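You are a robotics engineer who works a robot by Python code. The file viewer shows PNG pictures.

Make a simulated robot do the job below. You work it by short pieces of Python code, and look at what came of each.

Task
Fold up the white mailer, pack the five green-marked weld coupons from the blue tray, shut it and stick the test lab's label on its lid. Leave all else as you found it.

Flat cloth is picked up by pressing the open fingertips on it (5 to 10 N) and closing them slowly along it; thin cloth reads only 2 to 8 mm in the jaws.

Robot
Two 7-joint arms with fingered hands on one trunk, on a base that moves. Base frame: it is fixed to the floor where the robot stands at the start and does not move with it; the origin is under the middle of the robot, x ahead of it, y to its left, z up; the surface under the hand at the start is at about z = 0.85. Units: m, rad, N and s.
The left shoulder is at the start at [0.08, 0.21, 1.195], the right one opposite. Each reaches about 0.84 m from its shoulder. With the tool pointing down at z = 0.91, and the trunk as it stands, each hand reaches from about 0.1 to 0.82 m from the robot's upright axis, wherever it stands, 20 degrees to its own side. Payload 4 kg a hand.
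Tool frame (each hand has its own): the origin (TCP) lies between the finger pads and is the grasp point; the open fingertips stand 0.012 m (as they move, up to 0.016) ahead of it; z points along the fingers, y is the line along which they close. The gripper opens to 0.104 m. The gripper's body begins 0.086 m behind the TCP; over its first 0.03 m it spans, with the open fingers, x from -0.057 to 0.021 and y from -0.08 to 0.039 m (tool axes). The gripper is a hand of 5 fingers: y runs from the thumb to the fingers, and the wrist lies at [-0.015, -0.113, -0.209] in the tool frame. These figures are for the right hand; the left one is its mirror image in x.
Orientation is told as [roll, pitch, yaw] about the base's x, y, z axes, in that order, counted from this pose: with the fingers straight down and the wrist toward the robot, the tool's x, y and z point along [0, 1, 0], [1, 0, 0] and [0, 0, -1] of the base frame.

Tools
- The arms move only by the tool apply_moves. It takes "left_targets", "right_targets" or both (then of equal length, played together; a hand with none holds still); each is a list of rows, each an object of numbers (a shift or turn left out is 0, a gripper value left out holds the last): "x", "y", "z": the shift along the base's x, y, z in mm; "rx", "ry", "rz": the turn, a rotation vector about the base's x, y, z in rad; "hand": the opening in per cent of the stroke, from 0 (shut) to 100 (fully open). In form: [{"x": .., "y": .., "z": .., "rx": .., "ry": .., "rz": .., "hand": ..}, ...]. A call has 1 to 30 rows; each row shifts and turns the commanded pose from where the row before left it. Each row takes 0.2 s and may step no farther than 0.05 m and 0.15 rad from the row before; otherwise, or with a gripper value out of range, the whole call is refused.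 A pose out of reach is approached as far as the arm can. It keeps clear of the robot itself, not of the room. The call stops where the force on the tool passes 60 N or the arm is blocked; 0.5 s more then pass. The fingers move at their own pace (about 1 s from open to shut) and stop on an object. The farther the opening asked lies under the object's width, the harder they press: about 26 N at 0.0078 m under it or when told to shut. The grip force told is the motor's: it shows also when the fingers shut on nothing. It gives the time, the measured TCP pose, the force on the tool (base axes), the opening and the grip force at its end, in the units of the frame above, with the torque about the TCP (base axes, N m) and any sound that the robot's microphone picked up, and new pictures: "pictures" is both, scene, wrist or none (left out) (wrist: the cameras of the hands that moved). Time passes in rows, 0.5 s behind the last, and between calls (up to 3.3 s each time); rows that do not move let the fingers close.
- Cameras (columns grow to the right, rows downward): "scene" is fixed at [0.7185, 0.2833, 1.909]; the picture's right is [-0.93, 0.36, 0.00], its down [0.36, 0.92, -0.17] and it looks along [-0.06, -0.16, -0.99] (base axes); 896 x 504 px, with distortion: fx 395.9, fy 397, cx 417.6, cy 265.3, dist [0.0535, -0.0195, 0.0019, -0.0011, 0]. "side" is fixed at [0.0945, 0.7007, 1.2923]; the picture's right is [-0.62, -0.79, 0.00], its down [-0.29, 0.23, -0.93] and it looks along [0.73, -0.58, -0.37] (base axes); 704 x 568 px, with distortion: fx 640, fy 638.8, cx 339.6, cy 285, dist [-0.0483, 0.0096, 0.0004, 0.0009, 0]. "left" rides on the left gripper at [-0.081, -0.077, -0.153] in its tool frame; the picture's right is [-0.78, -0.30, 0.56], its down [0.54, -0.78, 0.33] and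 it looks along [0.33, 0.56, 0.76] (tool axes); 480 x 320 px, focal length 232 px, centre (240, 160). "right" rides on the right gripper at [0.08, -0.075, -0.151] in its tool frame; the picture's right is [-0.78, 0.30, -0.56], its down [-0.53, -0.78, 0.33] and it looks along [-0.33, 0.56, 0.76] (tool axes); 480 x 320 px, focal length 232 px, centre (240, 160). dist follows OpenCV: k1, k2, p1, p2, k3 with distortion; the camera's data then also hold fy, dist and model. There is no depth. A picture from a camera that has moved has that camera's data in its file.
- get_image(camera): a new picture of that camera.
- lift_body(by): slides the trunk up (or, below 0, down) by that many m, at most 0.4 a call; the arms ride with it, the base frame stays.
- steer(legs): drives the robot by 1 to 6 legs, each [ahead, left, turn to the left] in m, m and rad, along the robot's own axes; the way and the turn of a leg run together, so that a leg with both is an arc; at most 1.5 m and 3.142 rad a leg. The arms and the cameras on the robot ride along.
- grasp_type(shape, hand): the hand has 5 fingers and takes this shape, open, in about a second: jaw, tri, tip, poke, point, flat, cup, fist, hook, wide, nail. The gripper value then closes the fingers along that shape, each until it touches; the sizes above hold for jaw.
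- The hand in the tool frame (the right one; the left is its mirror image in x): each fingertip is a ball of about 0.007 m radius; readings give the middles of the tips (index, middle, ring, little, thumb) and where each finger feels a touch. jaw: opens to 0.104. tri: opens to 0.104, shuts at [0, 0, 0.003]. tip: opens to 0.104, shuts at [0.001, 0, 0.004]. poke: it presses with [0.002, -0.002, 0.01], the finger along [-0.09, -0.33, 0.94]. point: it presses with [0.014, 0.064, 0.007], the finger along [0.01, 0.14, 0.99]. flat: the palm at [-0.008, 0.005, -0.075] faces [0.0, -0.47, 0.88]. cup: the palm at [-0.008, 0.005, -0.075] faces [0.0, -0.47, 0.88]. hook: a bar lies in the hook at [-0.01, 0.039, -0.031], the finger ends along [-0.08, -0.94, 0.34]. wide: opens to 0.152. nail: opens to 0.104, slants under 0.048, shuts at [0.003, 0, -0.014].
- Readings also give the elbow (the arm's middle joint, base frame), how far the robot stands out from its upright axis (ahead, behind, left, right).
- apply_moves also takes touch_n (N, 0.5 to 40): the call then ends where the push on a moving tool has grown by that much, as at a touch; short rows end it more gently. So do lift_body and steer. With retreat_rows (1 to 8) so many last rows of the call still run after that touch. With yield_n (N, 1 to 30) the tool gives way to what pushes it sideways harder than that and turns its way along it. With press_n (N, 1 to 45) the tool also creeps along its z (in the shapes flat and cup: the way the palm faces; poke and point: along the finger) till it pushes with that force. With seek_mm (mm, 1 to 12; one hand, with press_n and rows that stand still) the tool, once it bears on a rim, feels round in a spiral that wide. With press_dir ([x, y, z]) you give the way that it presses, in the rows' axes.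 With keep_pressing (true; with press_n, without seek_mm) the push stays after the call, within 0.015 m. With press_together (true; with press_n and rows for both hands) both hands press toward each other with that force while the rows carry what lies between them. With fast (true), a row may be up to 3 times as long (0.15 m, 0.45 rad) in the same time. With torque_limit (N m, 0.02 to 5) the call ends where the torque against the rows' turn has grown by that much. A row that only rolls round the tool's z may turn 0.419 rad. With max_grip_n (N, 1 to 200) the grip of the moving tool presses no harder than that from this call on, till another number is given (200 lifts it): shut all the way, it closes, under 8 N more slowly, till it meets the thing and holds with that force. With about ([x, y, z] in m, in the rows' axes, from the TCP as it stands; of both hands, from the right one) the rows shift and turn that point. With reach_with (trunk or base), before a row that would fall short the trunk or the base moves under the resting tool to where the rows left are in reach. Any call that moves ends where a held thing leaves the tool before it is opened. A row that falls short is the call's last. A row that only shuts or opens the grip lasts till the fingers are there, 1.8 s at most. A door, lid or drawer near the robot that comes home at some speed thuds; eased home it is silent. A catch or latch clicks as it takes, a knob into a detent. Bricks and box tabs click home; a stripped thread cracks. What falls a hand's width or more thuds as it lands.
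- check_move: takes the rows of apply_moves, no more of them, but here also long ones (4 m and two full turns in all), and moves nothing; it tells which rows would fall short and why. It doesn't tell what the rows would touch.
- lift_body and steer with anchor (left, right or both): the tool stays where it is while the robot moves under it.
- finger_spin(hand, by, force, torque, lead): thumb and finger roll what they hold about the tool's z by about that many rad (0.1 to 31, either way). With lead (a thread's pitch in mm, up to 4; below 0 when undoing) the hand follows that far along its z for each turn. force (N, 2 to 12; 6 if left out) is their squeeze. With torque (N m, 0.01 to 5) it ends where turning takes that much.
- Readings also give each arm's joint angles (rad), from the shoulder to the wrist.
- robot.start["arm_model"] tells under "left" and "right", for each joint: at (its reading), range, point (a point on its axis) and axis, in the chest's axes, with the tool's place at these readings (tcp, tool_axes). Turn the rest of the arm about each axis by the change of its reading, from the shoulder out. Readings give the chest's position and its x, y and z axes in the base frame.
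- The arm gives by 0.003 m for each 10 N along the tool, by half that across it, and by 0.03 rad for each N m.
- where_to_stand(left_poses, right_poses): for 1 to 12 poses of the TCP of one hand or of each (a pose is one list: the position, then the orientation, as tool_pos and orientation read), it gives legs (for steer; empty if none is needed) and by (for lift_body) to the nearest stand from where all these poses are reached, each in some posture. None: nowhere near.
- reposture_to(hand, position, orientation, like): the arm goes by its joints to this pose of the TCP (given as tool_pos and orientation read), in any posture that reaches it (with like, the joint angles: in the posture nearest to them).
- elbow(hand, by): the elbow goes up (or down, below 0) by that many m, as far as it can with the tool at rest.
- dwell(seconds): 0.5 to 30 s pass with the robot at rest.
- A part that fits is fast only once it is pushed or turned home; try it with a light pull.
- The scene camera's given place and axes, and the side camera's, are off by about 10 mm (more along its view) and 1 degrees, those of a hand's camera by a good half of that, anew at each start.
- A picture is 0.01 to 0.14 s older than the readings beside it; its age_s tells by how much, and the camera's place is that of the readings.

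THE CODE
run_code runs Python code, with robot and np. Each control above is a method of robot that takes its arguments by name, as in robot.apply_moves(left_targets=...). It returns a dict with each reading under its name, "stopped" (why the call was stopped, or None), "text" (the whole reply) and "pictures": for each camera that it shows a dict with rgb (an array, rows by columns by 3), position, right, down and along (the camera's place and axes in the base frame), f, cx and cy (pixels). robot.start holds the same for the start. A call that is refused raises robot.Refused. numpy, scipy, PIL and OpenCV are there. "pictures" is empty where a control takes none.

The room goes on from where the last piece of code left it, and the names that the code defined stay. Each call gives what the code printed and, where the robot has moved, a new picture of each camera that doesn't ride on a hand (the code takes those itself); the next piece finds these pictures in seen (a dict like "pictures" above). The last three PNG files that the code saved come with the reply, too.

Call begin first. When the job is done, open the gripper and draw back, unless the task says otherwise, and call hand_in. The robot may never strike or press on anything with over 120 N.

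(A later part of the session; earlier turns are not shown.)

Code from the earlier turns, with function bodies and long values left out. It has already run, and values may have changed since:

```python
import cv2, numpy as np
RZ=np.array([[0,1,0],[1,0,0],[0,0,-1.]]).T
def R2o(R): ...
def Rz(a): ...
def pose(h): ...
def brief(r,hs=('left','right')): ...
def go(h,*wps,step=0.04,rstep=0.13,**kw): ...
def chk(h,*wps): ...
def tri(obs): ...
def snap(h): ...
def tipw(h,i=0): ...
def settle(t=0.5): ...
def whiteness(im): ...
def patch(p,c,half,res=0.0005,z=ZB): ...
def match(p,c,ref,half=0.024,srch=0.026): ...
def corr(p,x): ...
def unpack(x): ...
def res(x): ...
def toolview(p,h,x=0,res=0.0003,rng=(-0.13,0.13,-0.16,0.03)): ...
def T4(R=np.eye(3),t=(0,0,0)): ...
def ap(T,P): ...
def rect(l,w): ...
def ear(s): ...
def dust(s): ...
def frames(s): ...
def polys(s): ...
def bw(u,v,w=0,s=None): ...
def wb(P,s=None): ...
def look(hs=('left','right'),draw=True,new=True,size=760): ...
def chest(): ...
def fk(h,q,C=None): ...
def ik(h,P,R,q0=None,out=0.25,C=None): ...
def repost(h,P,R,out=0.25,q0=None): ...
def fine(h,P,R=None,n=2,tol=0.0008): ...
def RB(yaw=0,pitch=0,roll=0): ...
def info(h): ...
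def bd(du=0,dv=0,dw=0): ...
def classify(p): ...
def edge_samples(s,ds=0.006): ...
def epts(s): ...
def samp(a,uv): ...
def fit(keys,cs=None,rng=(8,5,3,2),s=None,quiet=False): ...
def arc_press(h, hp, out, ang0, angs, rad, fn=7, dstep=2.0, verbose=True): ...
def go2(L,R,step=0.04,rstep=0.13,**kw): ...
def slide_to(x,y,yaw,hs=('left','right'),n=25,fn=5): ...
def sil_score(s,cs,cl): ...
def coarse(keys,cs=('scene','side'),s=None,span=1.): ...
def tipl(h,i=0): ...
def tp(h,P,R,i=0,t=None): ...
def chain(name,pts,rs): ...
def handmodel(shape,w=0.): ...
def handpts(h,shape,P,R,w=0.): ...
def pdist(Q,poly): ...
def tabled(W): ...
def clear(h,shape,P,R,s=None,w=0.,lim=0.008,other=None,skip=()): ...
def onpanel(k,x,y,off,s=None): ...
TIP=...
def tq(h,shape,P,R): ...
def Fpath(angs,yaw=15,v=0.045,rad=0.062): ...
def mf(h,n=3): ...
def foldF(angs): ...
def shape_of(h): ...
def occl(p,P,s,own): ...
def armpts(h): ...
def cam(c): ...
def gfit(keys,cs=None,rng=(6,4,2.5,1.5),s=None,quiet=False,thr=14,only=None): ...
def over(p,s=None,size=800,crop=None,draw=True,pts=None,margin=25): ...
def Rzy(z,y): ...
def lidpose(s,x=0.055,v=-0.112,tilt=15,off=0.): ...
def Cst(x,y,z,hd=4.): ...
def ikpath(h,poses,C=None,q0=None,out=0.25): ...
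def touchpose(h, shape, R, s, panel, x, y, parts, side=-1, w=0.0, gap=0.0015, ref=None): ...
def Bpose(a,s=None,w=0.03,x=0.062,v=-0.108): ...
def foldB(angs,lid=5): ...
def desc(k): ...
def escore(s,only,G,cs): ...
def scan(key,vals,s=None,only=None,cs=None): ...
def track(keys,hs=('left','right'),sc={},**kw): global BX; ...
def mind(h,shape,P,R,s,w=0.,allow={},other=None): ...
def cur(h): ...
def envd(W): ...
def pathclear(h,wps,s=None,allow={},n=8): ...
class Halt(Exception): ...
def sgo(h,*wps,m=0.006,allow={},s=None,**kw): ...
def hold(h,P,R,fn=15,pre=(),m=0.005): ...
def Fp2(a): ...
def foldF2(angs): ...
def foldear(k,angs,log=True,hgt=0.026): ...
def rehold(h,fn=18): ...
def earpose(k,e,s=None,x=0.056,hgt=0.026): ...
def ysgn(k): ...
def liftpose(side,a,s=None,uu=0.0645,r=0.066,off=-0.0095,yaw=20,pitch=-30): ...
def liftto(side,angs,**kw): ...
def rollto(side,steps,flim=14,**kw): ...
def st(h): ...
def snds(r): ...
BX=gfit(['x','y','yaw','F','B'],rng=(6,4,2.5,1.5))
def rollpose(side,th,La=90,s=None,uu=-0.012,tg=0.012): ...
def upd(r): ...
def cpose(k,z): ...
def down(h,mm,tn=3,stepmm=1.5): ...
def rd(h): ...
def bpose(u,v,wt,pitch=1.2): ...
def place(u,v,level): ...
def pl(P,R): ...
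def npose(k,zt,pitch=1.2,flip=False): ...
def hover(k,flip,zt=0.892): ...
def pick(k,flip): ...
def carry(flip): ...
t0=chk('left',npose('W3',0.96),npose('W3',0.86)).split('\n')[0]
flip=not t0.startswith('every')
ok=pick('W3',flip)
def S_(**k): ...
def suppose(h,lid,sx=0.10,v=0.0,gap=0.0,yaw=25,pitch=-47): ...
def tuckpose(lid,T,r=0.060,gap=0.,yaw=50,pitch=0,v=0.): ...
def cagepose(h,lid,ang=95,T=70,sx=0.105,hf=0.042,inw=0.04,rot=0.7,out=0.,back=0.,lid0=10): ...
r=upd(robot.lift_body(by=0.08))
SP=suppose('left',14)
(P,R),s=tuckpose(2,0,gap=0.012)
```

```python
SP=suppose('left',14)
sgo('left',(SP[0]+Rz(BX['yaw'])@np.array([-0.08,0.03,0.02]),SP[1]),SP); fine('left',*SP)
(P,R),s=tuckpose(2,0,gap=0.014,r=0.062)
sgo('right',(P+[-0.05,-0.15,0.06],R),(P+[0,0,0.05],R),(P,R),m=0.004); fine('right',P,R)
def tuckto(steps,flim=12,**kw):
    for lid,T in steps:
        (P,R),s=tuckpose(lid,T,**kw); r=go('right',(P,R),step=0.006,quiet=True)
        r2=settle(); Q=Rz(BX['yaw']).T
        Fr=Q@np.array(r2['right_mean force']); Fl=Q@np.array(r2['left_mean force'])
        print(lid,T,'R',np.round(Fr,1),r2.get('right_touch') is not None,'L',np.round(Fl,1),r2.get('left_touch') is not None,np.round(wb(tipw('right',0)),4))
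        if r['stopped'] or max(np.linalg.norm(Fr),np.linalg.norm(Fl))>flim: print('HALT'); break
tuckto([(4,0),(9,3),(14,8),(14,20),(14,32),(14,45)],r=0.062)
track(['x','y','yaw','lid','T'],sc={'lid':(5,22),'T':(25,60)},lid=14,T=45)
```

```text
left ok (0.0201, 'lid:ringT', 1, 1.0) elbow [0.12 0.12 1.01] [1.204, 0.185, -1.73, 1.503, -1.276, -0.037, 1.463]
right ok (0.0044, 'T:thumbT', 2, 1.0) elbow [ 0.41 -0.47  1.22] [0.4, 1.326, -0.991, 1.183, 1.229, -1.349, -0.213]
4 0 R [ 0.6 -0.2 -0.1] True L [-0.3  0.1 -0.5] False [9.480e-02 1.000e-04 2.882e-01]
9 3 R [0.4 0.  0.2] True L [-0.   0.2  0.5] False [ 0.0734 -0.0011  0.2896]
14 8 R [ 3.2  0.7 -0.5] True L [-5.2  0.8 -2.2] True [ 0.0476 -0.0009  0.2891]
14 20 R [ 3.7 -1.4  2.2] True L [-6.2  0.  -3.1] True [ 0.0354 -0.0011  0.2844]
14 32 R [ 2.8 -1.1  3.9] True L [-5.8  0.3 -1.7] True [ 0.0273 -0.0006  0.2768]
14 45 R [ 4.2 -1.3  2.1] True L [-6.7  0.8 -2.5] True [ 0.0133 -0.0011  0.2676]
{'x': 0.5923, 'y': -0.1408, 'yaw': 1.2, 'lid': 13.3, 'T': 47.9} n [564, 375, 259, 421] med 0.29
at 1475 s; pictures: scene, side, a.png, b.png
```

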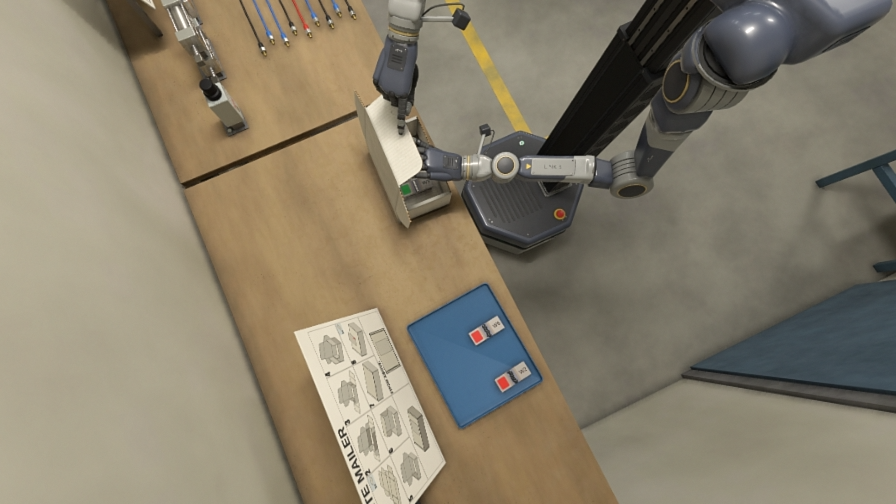

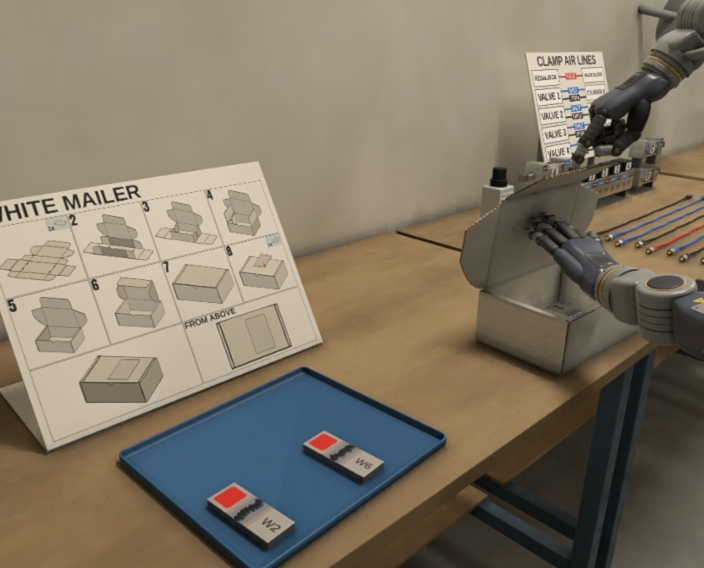

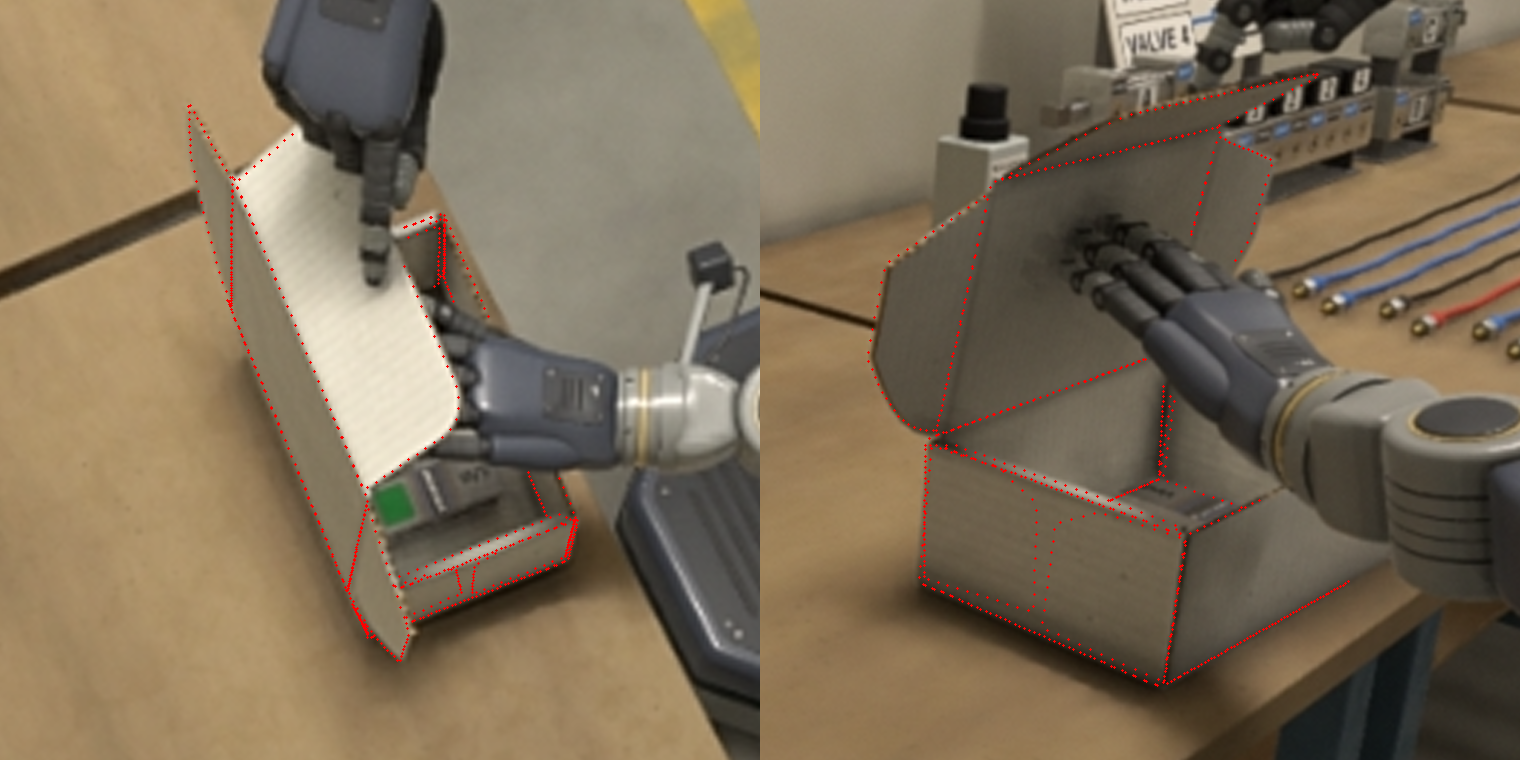

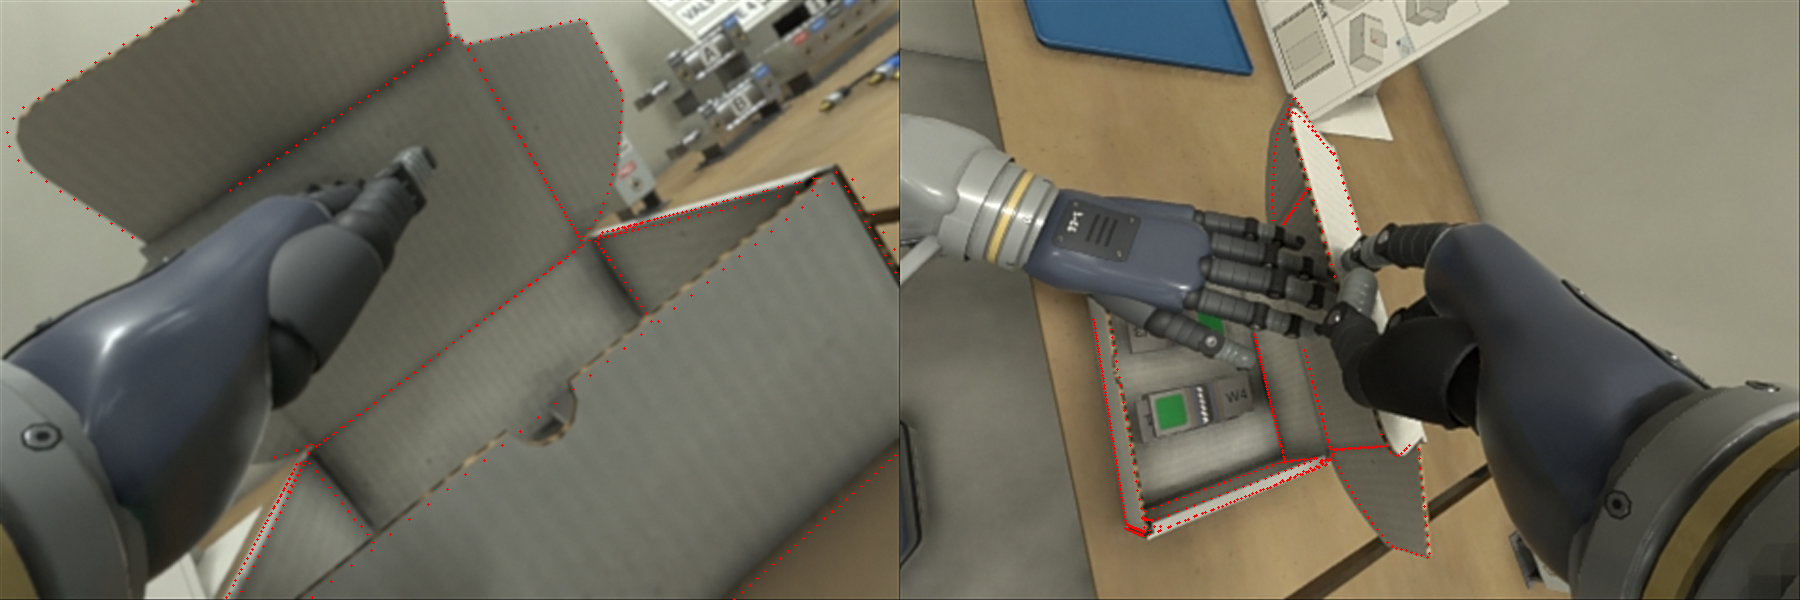

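```python
tuckto([(13.5,58),(13.5,70),(13.5,82),(13.5,91),(13.5,97)],r=0.06)
track(['x','y','yaw','lid','T'],sc={'lid':(5,22),'T':(80,110)},lid=13.5,T=97)
tuckto([(12,85),(9,68),(6,52)],r=0.06)
p,R=pose('right'); go('right',(p+[0,0,0.03],None),quiet=True)
track(['x','y','yaw','lid','T'],sc={'lid':(2,18),'T':(55,85)},lid=8,T=70)
```

```text
13.5 58 R [0.4 0.9 4.2] True L [-2.7 -0.7  0.5] True [0.0077 0.0003 0.2595]
13.5 70 R [0.6 0.9 3.9] True L [-1.1  0.2 -0.9] True [0.0014 0.0018 0.2443]
13.5 82 R [-0.1  1.7  3.6] True L [-0.7  0.3 -0. ] True [1.500e-03 1.000e-04 2.335e-01]
13.5 91 R [1.2 1.  3.5] True L [-2.5  0.5 -0.1] True [-0.0004 -0.0023  0.2228]
13.5 97 R [-0.2  0.7  3.4] True L [-1.1 -0.   0.2] True [-0.0015 -0.0024  0.214 ]
{'x': 0.593, 'y': -0.1406, 'yaw': 1.5, 'lid': 13.3, 'T': 99.9} n [546, 454, 303, 400] med 0.3
12 85 R [-0.3 -0.1  1.4] True L [ 0.3 -0.3 -0.2] False [ 0.0043 -0.0011  0.2311]
9 68 R [ 0.2  0.4 -0.1] True L [ 0.3 -0.1  0. ] False [ 0.0188 -0.002   0.2553]
6 52 R [ 0.3 -0.   0.3] False L [ 0.2 -0.4  0.2] False [0.0373 0.0016 0.2675]
{'x': 0.5928, 'y': -0.141, 'yaw': 1.2, 'lid': 6.4, 'T': 67.4} n [644, 462, 273, 451] med 0.34
at 1488 s; pictures: scene, side, a.png, b.png
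```

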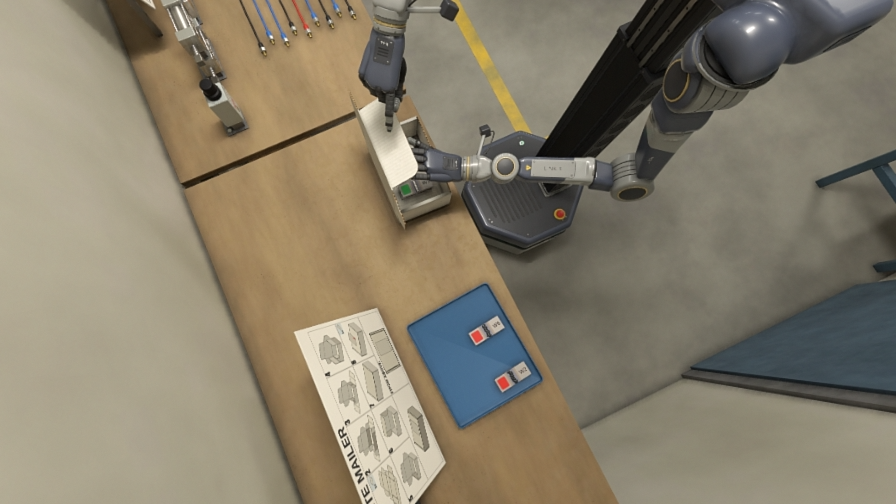

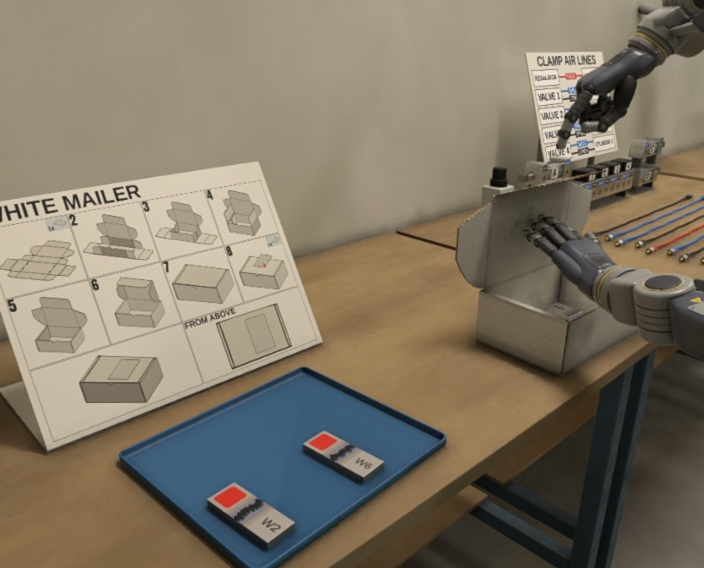

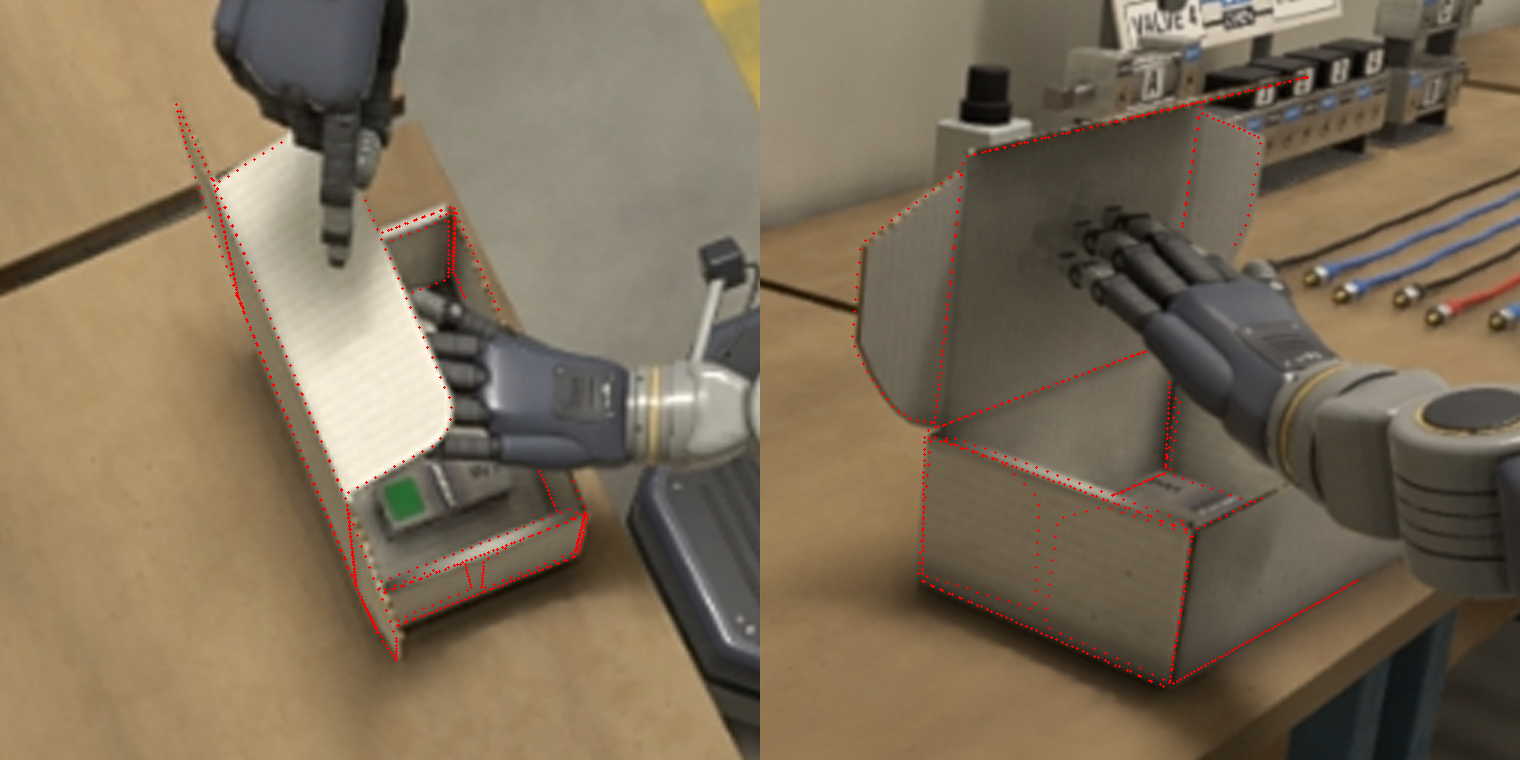

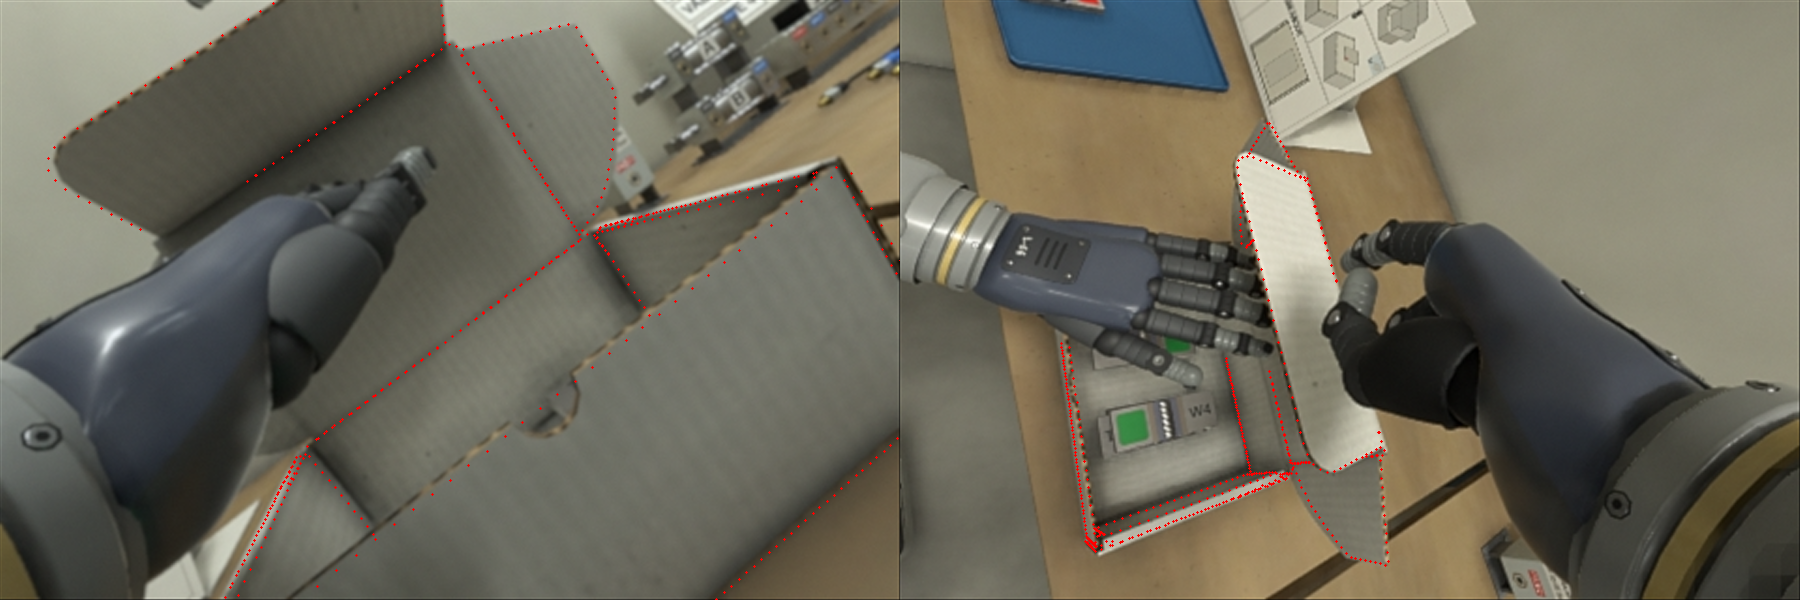

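```python
def dustpose(h,ang,lid=13,hf=0.057,sx=0.09,gap=0.,pitch=-30):
    sg=1 if h=='left' else -1; k='dL' if sg>0 else 'dR'; s=S_(lid=lid,**{k:ang})
    R=RB(-sg*np.interp(ang,[0,90],[92,65]),pitch)
    return tq(h,'point',onpanel(k,hf,-sg*sx,-0.0085-gap,s),R),s
SP=suppose('left',13,v=-0.022)
for lid,a in ((6.4,0),(13,0),(13,25),(13,50),(13,75),(13,92)):
    (P,R),s=dustpose('right',a,lid)
    print(lid,a,np.round(P,3),'R:',clear('right','point',P,R,s,lim=0.012,other=('left','flat',*SP,0.)),'| L:',clear('left','flat',*SP,s,lim=0.012))
(P,R),s=dustpose('right',0,6.4,gap=0.014)
pre=P+Rz(BX['yaw'])@np.array([0.005,-0.05,0.03])
wps=[(pose('right')[0]+[0,-0.15,0.02],None),(pre+[0,0,0.03],R),(pre,R),(P,R)]
print(pathclear('right',wps)); print(chk('right',*wps,*[dustpose('right',a)[0] for a in (0,30,60,92)]).split('\n')[0])
```

```text
6.4 0 [ 0.701 -0.355  0.991] R: dR:idxT+1,idx+1 | L: lid:ringT+12,midT+12
13 0 [ 0.691 -0.355  0.991] R: dR:idxT+0,idx+3 | L: lid:midT+0,ringT+1
13 25 [ 0.659 -0.356  0.988] R: dR:idxT+1,idx+6 | L: lid:midT+0,ringT+1
13 50 [ 0.63  -0.345  0.985] R: dR:idxT+0,idx+9 | L: lid:midT+0,ringT+1
13 75 [ 0.607 -0.325  0.983] R: dR:idxT+1,idx+11 | L: lid:midT+0,ringT+1
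13 92 [ 0.598 -0.308  0.982] R: dR:idxT+1,idx+12 | L: lid:midT+0,ringT+1
(0.0141, 'dR:idxT', 3, 1.0)
right hand would fall short: row 2, 3, 4, 5 (row 2: joint 4 at its end (1 is at the shoulder); short by 0.037 m and 0.175 rad; another posture of the arm reaches the last pose; with reach_with the robot looks for a place from which the rows are in reach)
at 1488 s; pictures: scene, side
```

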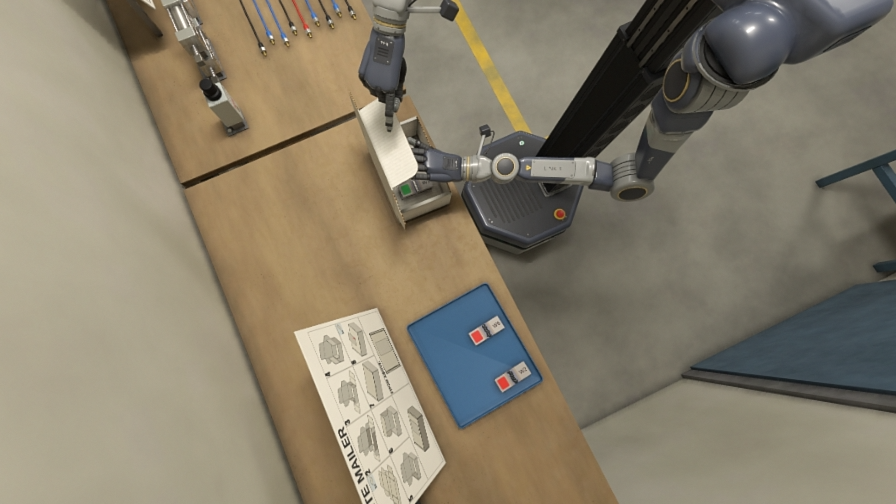

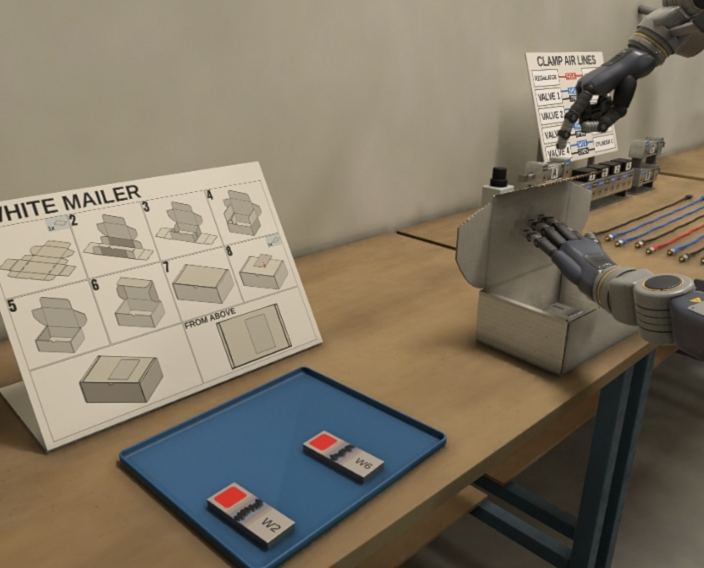

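```python
def dustpose(h,ang,lid=13,hf=0.057,sx=0.09,gap=0.,pitch=-25):
    sg=1 if h=='left' else -1; k='dL' if sg>0 else 'dR'; s=S_(lid=lid,**{k:ang})
    R=RB(-sg*np.interp(ang,[0,90],[84,60]),pitch)
    return tq(h,'point',onpanel(k,hf,-sg*sx,-0.0085-gap,s),R),s
p,R=pose('left'); go('left',(p+Rz(BX['yaw'])@np.array([-0.015,0,0]),None),quiet=True)
r=upd(robot.steer(legs=[[0.075,-0.01,0]],anchor='both')); brief(r); print([l for l in r['text'].split('\n') if l.startswith(('robot x','chest'))])
print(r['left_joint angles'],r['left_elbow'],r['right_joint angles'],r['right_elbow'])
(P,R),s=dustpose('right',0,6.4,gap=0.014)
pre=P+Rz(BX['yaw'])@np.array([0.0,-0.045,0.03])
wps=[(pose('right')[0]+[0,-0.15,0.02],None),(pre+[0,0,0.03],R),(pre,R),(P,R)]
print(pathclear('right',wps)); print(chk('right',*wps,*[dustpose('right',a)[0] for a in (0,30,60,92)]).split('\n')[0]); print(chk('left',SP).split('\n')[0])
(P_,R_),s=dustpose('right',0,6.4); print(clear('right','point',P_,R_,s,lim=0.012))
```

```text
t=1490.9 stop=None
 l p=[0.5757, -0.1242, 0.9418] o=[-0.2, -47.1, -23.6] F=[0.1, -0.4, 0.3] w=0.0 g=0.1
 r p=[0.6041, -0.1962, 1.1484] o=[0.0, 0.2, 51.6] F=[-0.1, 0.6, -0.2] w=0.096 g=0.0
['robot x, y, heading: [0.1259, -0.1606, 0.063]', 'chest position: [0.1313, -0.1636, 1.3031]', 'chest axes: [[0.9981, 0.0618, -0.0029], [-0.0618, 0.9981, 0.0003], [0.0029, -0.0001, 1.0]]']
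[1.799, 0.421, -2.571, 1.745, -1.592, -0.304, 1.861] [0.1444, 0.1789, 1.034] [0.607, 1.229, -1.054, 1.829, 1.19, -1.504, 0.187] [0.4496, -0.529, 1.1925]
(0.013, 'dR:idx', 3, 1.0)
every row is in reach
every row is in reach
dR:idx-0,idxT+1
at 1491 s; pictures: scene, side
```

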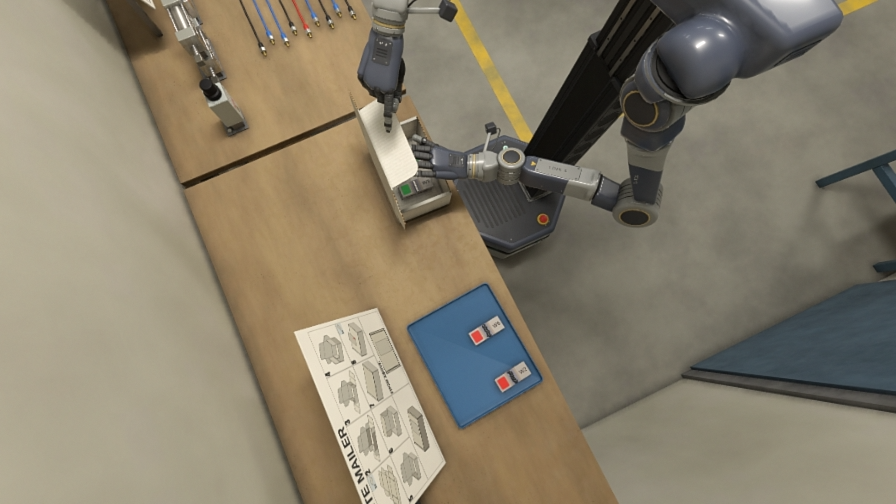

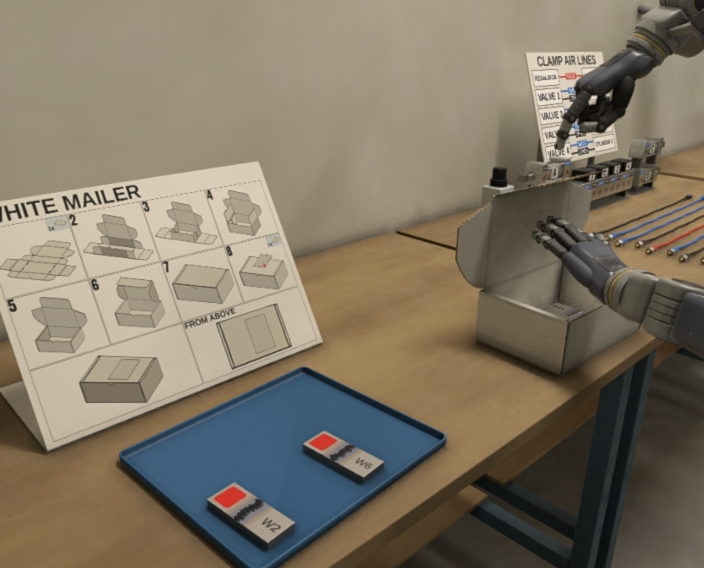

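```python
sgo('left',SP); fine('left',*SP,n=1)
sgo('right',*wps); fine('right',P,R,n=1)
def dustto(h,steps,flim=10,**kw):
    o='left' if h=='right' else 'right'
    for lid,a in steps:
        (P,R),s=dustpose(h,a,lid,**kw); r=go(h,(P,R),step=0.006,rstep=0.05,quiet=True)
        r2=settle(); Q=Rz(BX['yaw']).T
        Fr=Q@np.array(r2[h+'_mean force']); Fl=Q@np.array(r2[o+'_mean force'])
        print(lid,a,'push',np.round(Fr,1),r2.get(h+'_touch') is not None,'back',np.round(Fl,1),r2.get(o+'_touch') is not None,np.round(wb(tipw(h,0)),4))
        if r['stopped'] or max(np.linalg.norm(Fr),np.linalg.norm(Fl))>flim: print('HALT'); break
dustto('right',[(8,0),(13,6),(13,20),(13,35),(13,50),(12,65),(11,78),(10,88)])
track(['x','y','yaw','lid','dR'],sc={'lid':(4,18),'dR':(70,105)},lid=10,dR=88)
```

```text
left ok (0.0111, 'lid:ringT', 0, 1.0) elbow [0.16 0.16 1.03] [1.679, 0.325, -2.456, 1.676, -1.496, -0.298, 1.738]
right ok (0.013, 'dR:idx', 3, 1.0) elbow [ 0.4  -0.53  1.13] [0.712, 0.99, -0.831, 0.747, 1.747, -1.597, -1.609]
8 0 push [ 0.3 -0.4  0.3] True back [ 0.  -0.1 -0. ] False [ 0.0857 -0.1619  0.1729]
13 6 push [0.9 0.3 0. ] True back [-0.  -0.5 -0.2] False [ 0.0746 -0.1621  0.1725]
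13 20 push [2.3 0.2 0.3] True back [-1.4 -0.3 -0.6] True [ 0.0595 -0.1629  0.1705]
13 35 push [ 1.7 -1.2  0.9] True back [-0.8  0.3 -0.1] True [ 0.0412 -0.1556  0.1679]
13 50 push [ 1.5 -1.5  0.2] True back [-0.8  0.3  0.3] True [ 0.0329 -0.1482  0.1667]
12 65 push [ 0.8 -1.3 -0. ] True back [ 0.2 -0.1 -0.1] False [ 0.0208 -0.1375  0.1645]
11 78 push [ 1.1 -1.4 -0.4] True back [-0.2 -0.4 -0. ] False [ 0.0172 -0.127   0.1659]
10 88 push [ 0.8 -1.5 -0. ] True back [ 0.3  0.1 -0.3] False [ 0.0179 -0.1157  0.1669]
{'x': 0.5927, 'y': -0.1409, 'yaw': 1.4, 'lid': 7.5, 'dR': 86.7} n [601, 533, 312, 524] med 0.44
at 1511 s; pictures: scene, side, a.png, b.png
```

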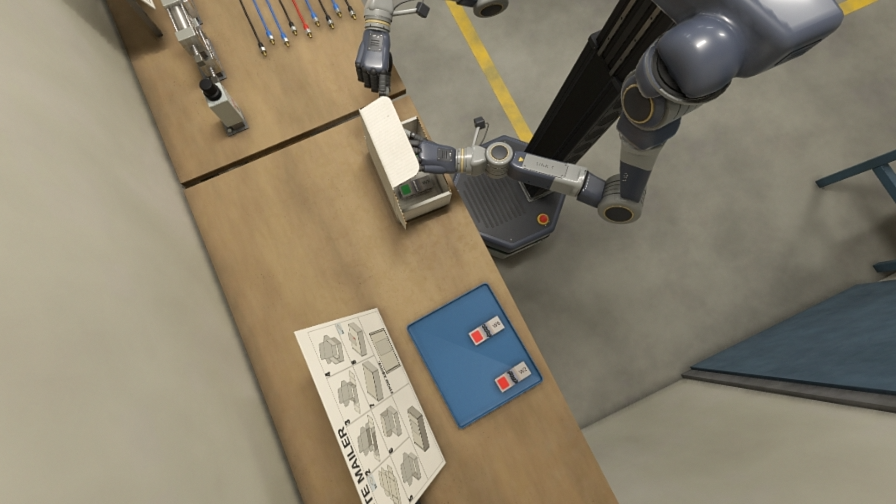

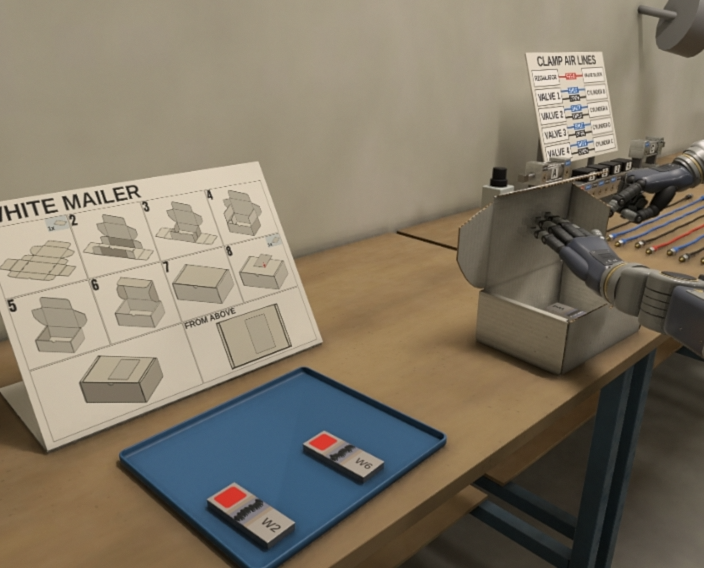

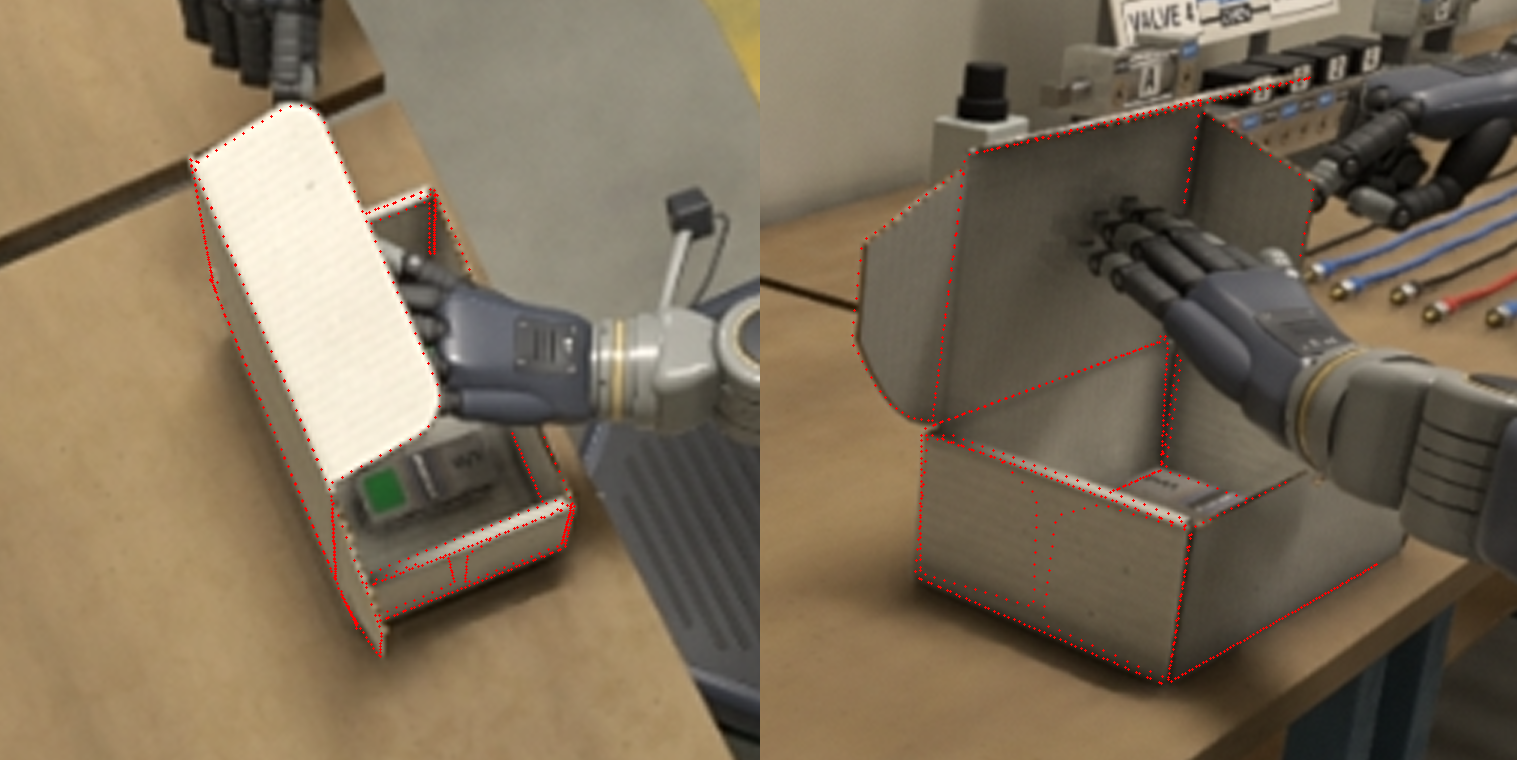

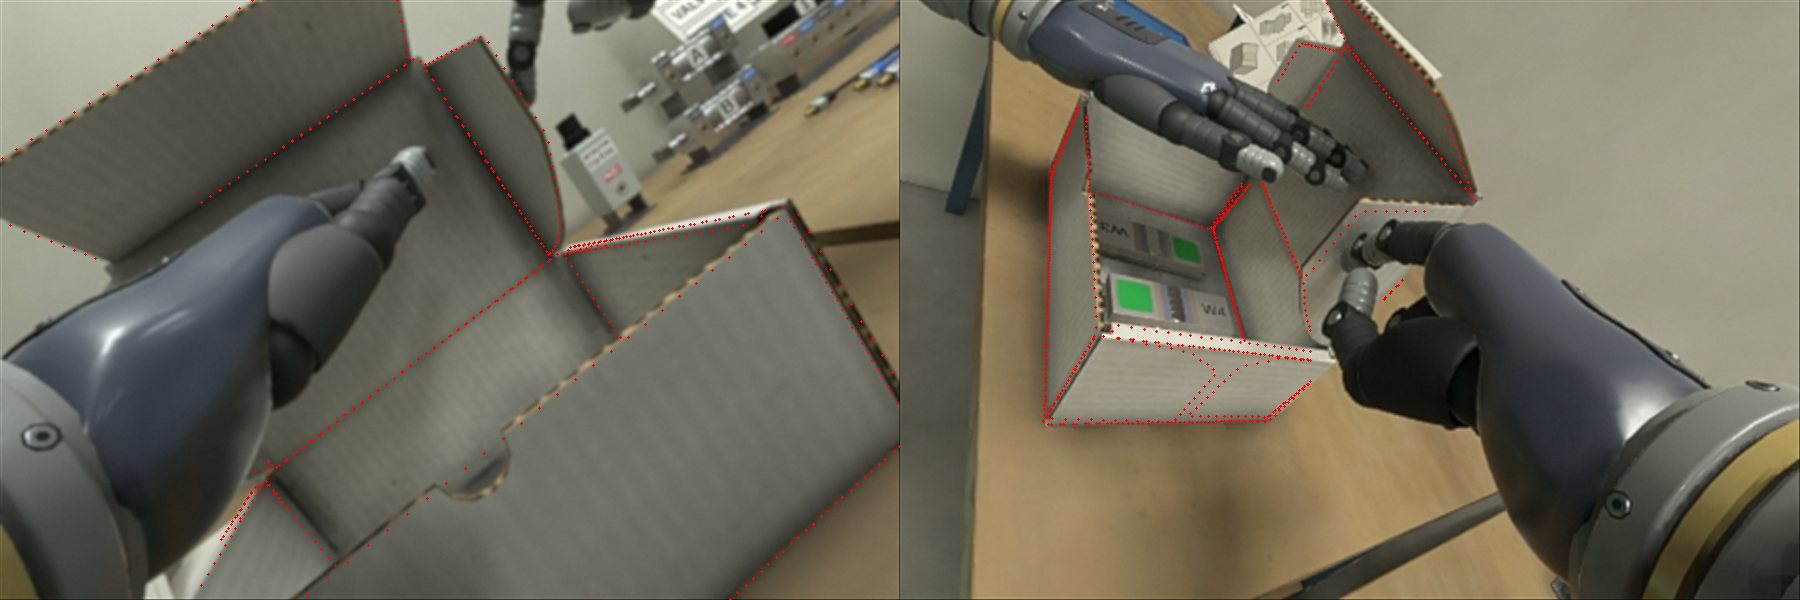

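```python
dustto('right',[(8,72),(8,55)])
p,R=pose('right'); go('right',(p+Rz(BX['yaw'])@np.array([-0.02,-0.06,0.0]),None),quiet=True)
p,R=pose('left'); print(chk('left',(p+Rz(BX['yaw'])@np.array([-0.07,0.04,0.0]),R),([0.5,0.08,1.0],RB(-45,-30))).split('\n')[0])
track(['x','y','yaw','lid','dR','T'],sc={'dR':(45,80)},dR=62)
sgo('left',(p+Rz(BX['yaw'])@np.array([-0.07,0.04,0.0]),R),([0.5,0.08,1.0],RB(-45,-30)))
```

```text
8 72 push [ 0.4 -0.4  0.4] True back [-0.1  0.1  0.2] False [ 0.0248 -0.1322  0.1686]
8 55 push [ 0.1 -0.1 -0.1] False back [ 0.2 -0.   0.1] False [ 0.0366 -0.1449  0.1711]
left hand would fall short: row 1, 2 (row 1: joint 3 at its end (1 is at the shoulder); short by 0.01 m and 0.0 rad; another posture of the arm reaches the last pose; with reach_with the robot looks for a place from which the rows are in reach)
{'x': 0.5922, 'y': -0.1406, 'yaw': 1.3, 'lid': 6.0, 'dR': 59.0, 'T': 67.2} n [657, 544, 293, 686] med 0.4
NOT MOVED (0.0204, 'lid:ringT', 0, 0.12) left hand would fall short: row 1, 2 (row 1: joint 3 at its end (1 is at the shoulder); short by 0.01 m and 0.0 rad; another posture of the arm reaches the last pose; with reach_with the robot looks for a place from which the rows are in reach)
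left fingertips at the last pose, as now bent (base frame): [[0.544, 0.021, 1.065], [
Traceback (most recent call last):
  File "code122", line 6, in <module>
    sgo('left',(p+Rz(BX['yaw'])@np.array([-0.07,0.04,0.0]),R),([0.5,0.08,1.0],RB(-45,-30)))
    ~~~^^^^^^^^^^^^^^^^^^^^^^^^^^^^^^^^^^^^^^^^^^^^^^^^^^^^^^^^^^^^^^^^^^^^^^^^^^^^^^^^^^^^
  File "code53", line 26, in sgo
    if wc[0]<m or not t.startswith('every'): print('NOT MOVED',wc,t[:330]); raise Halt()
                                                                            ^^^^^^^^^^^^
Halt
at 1515 s; pictures: scene, side, a.png, b.png
```

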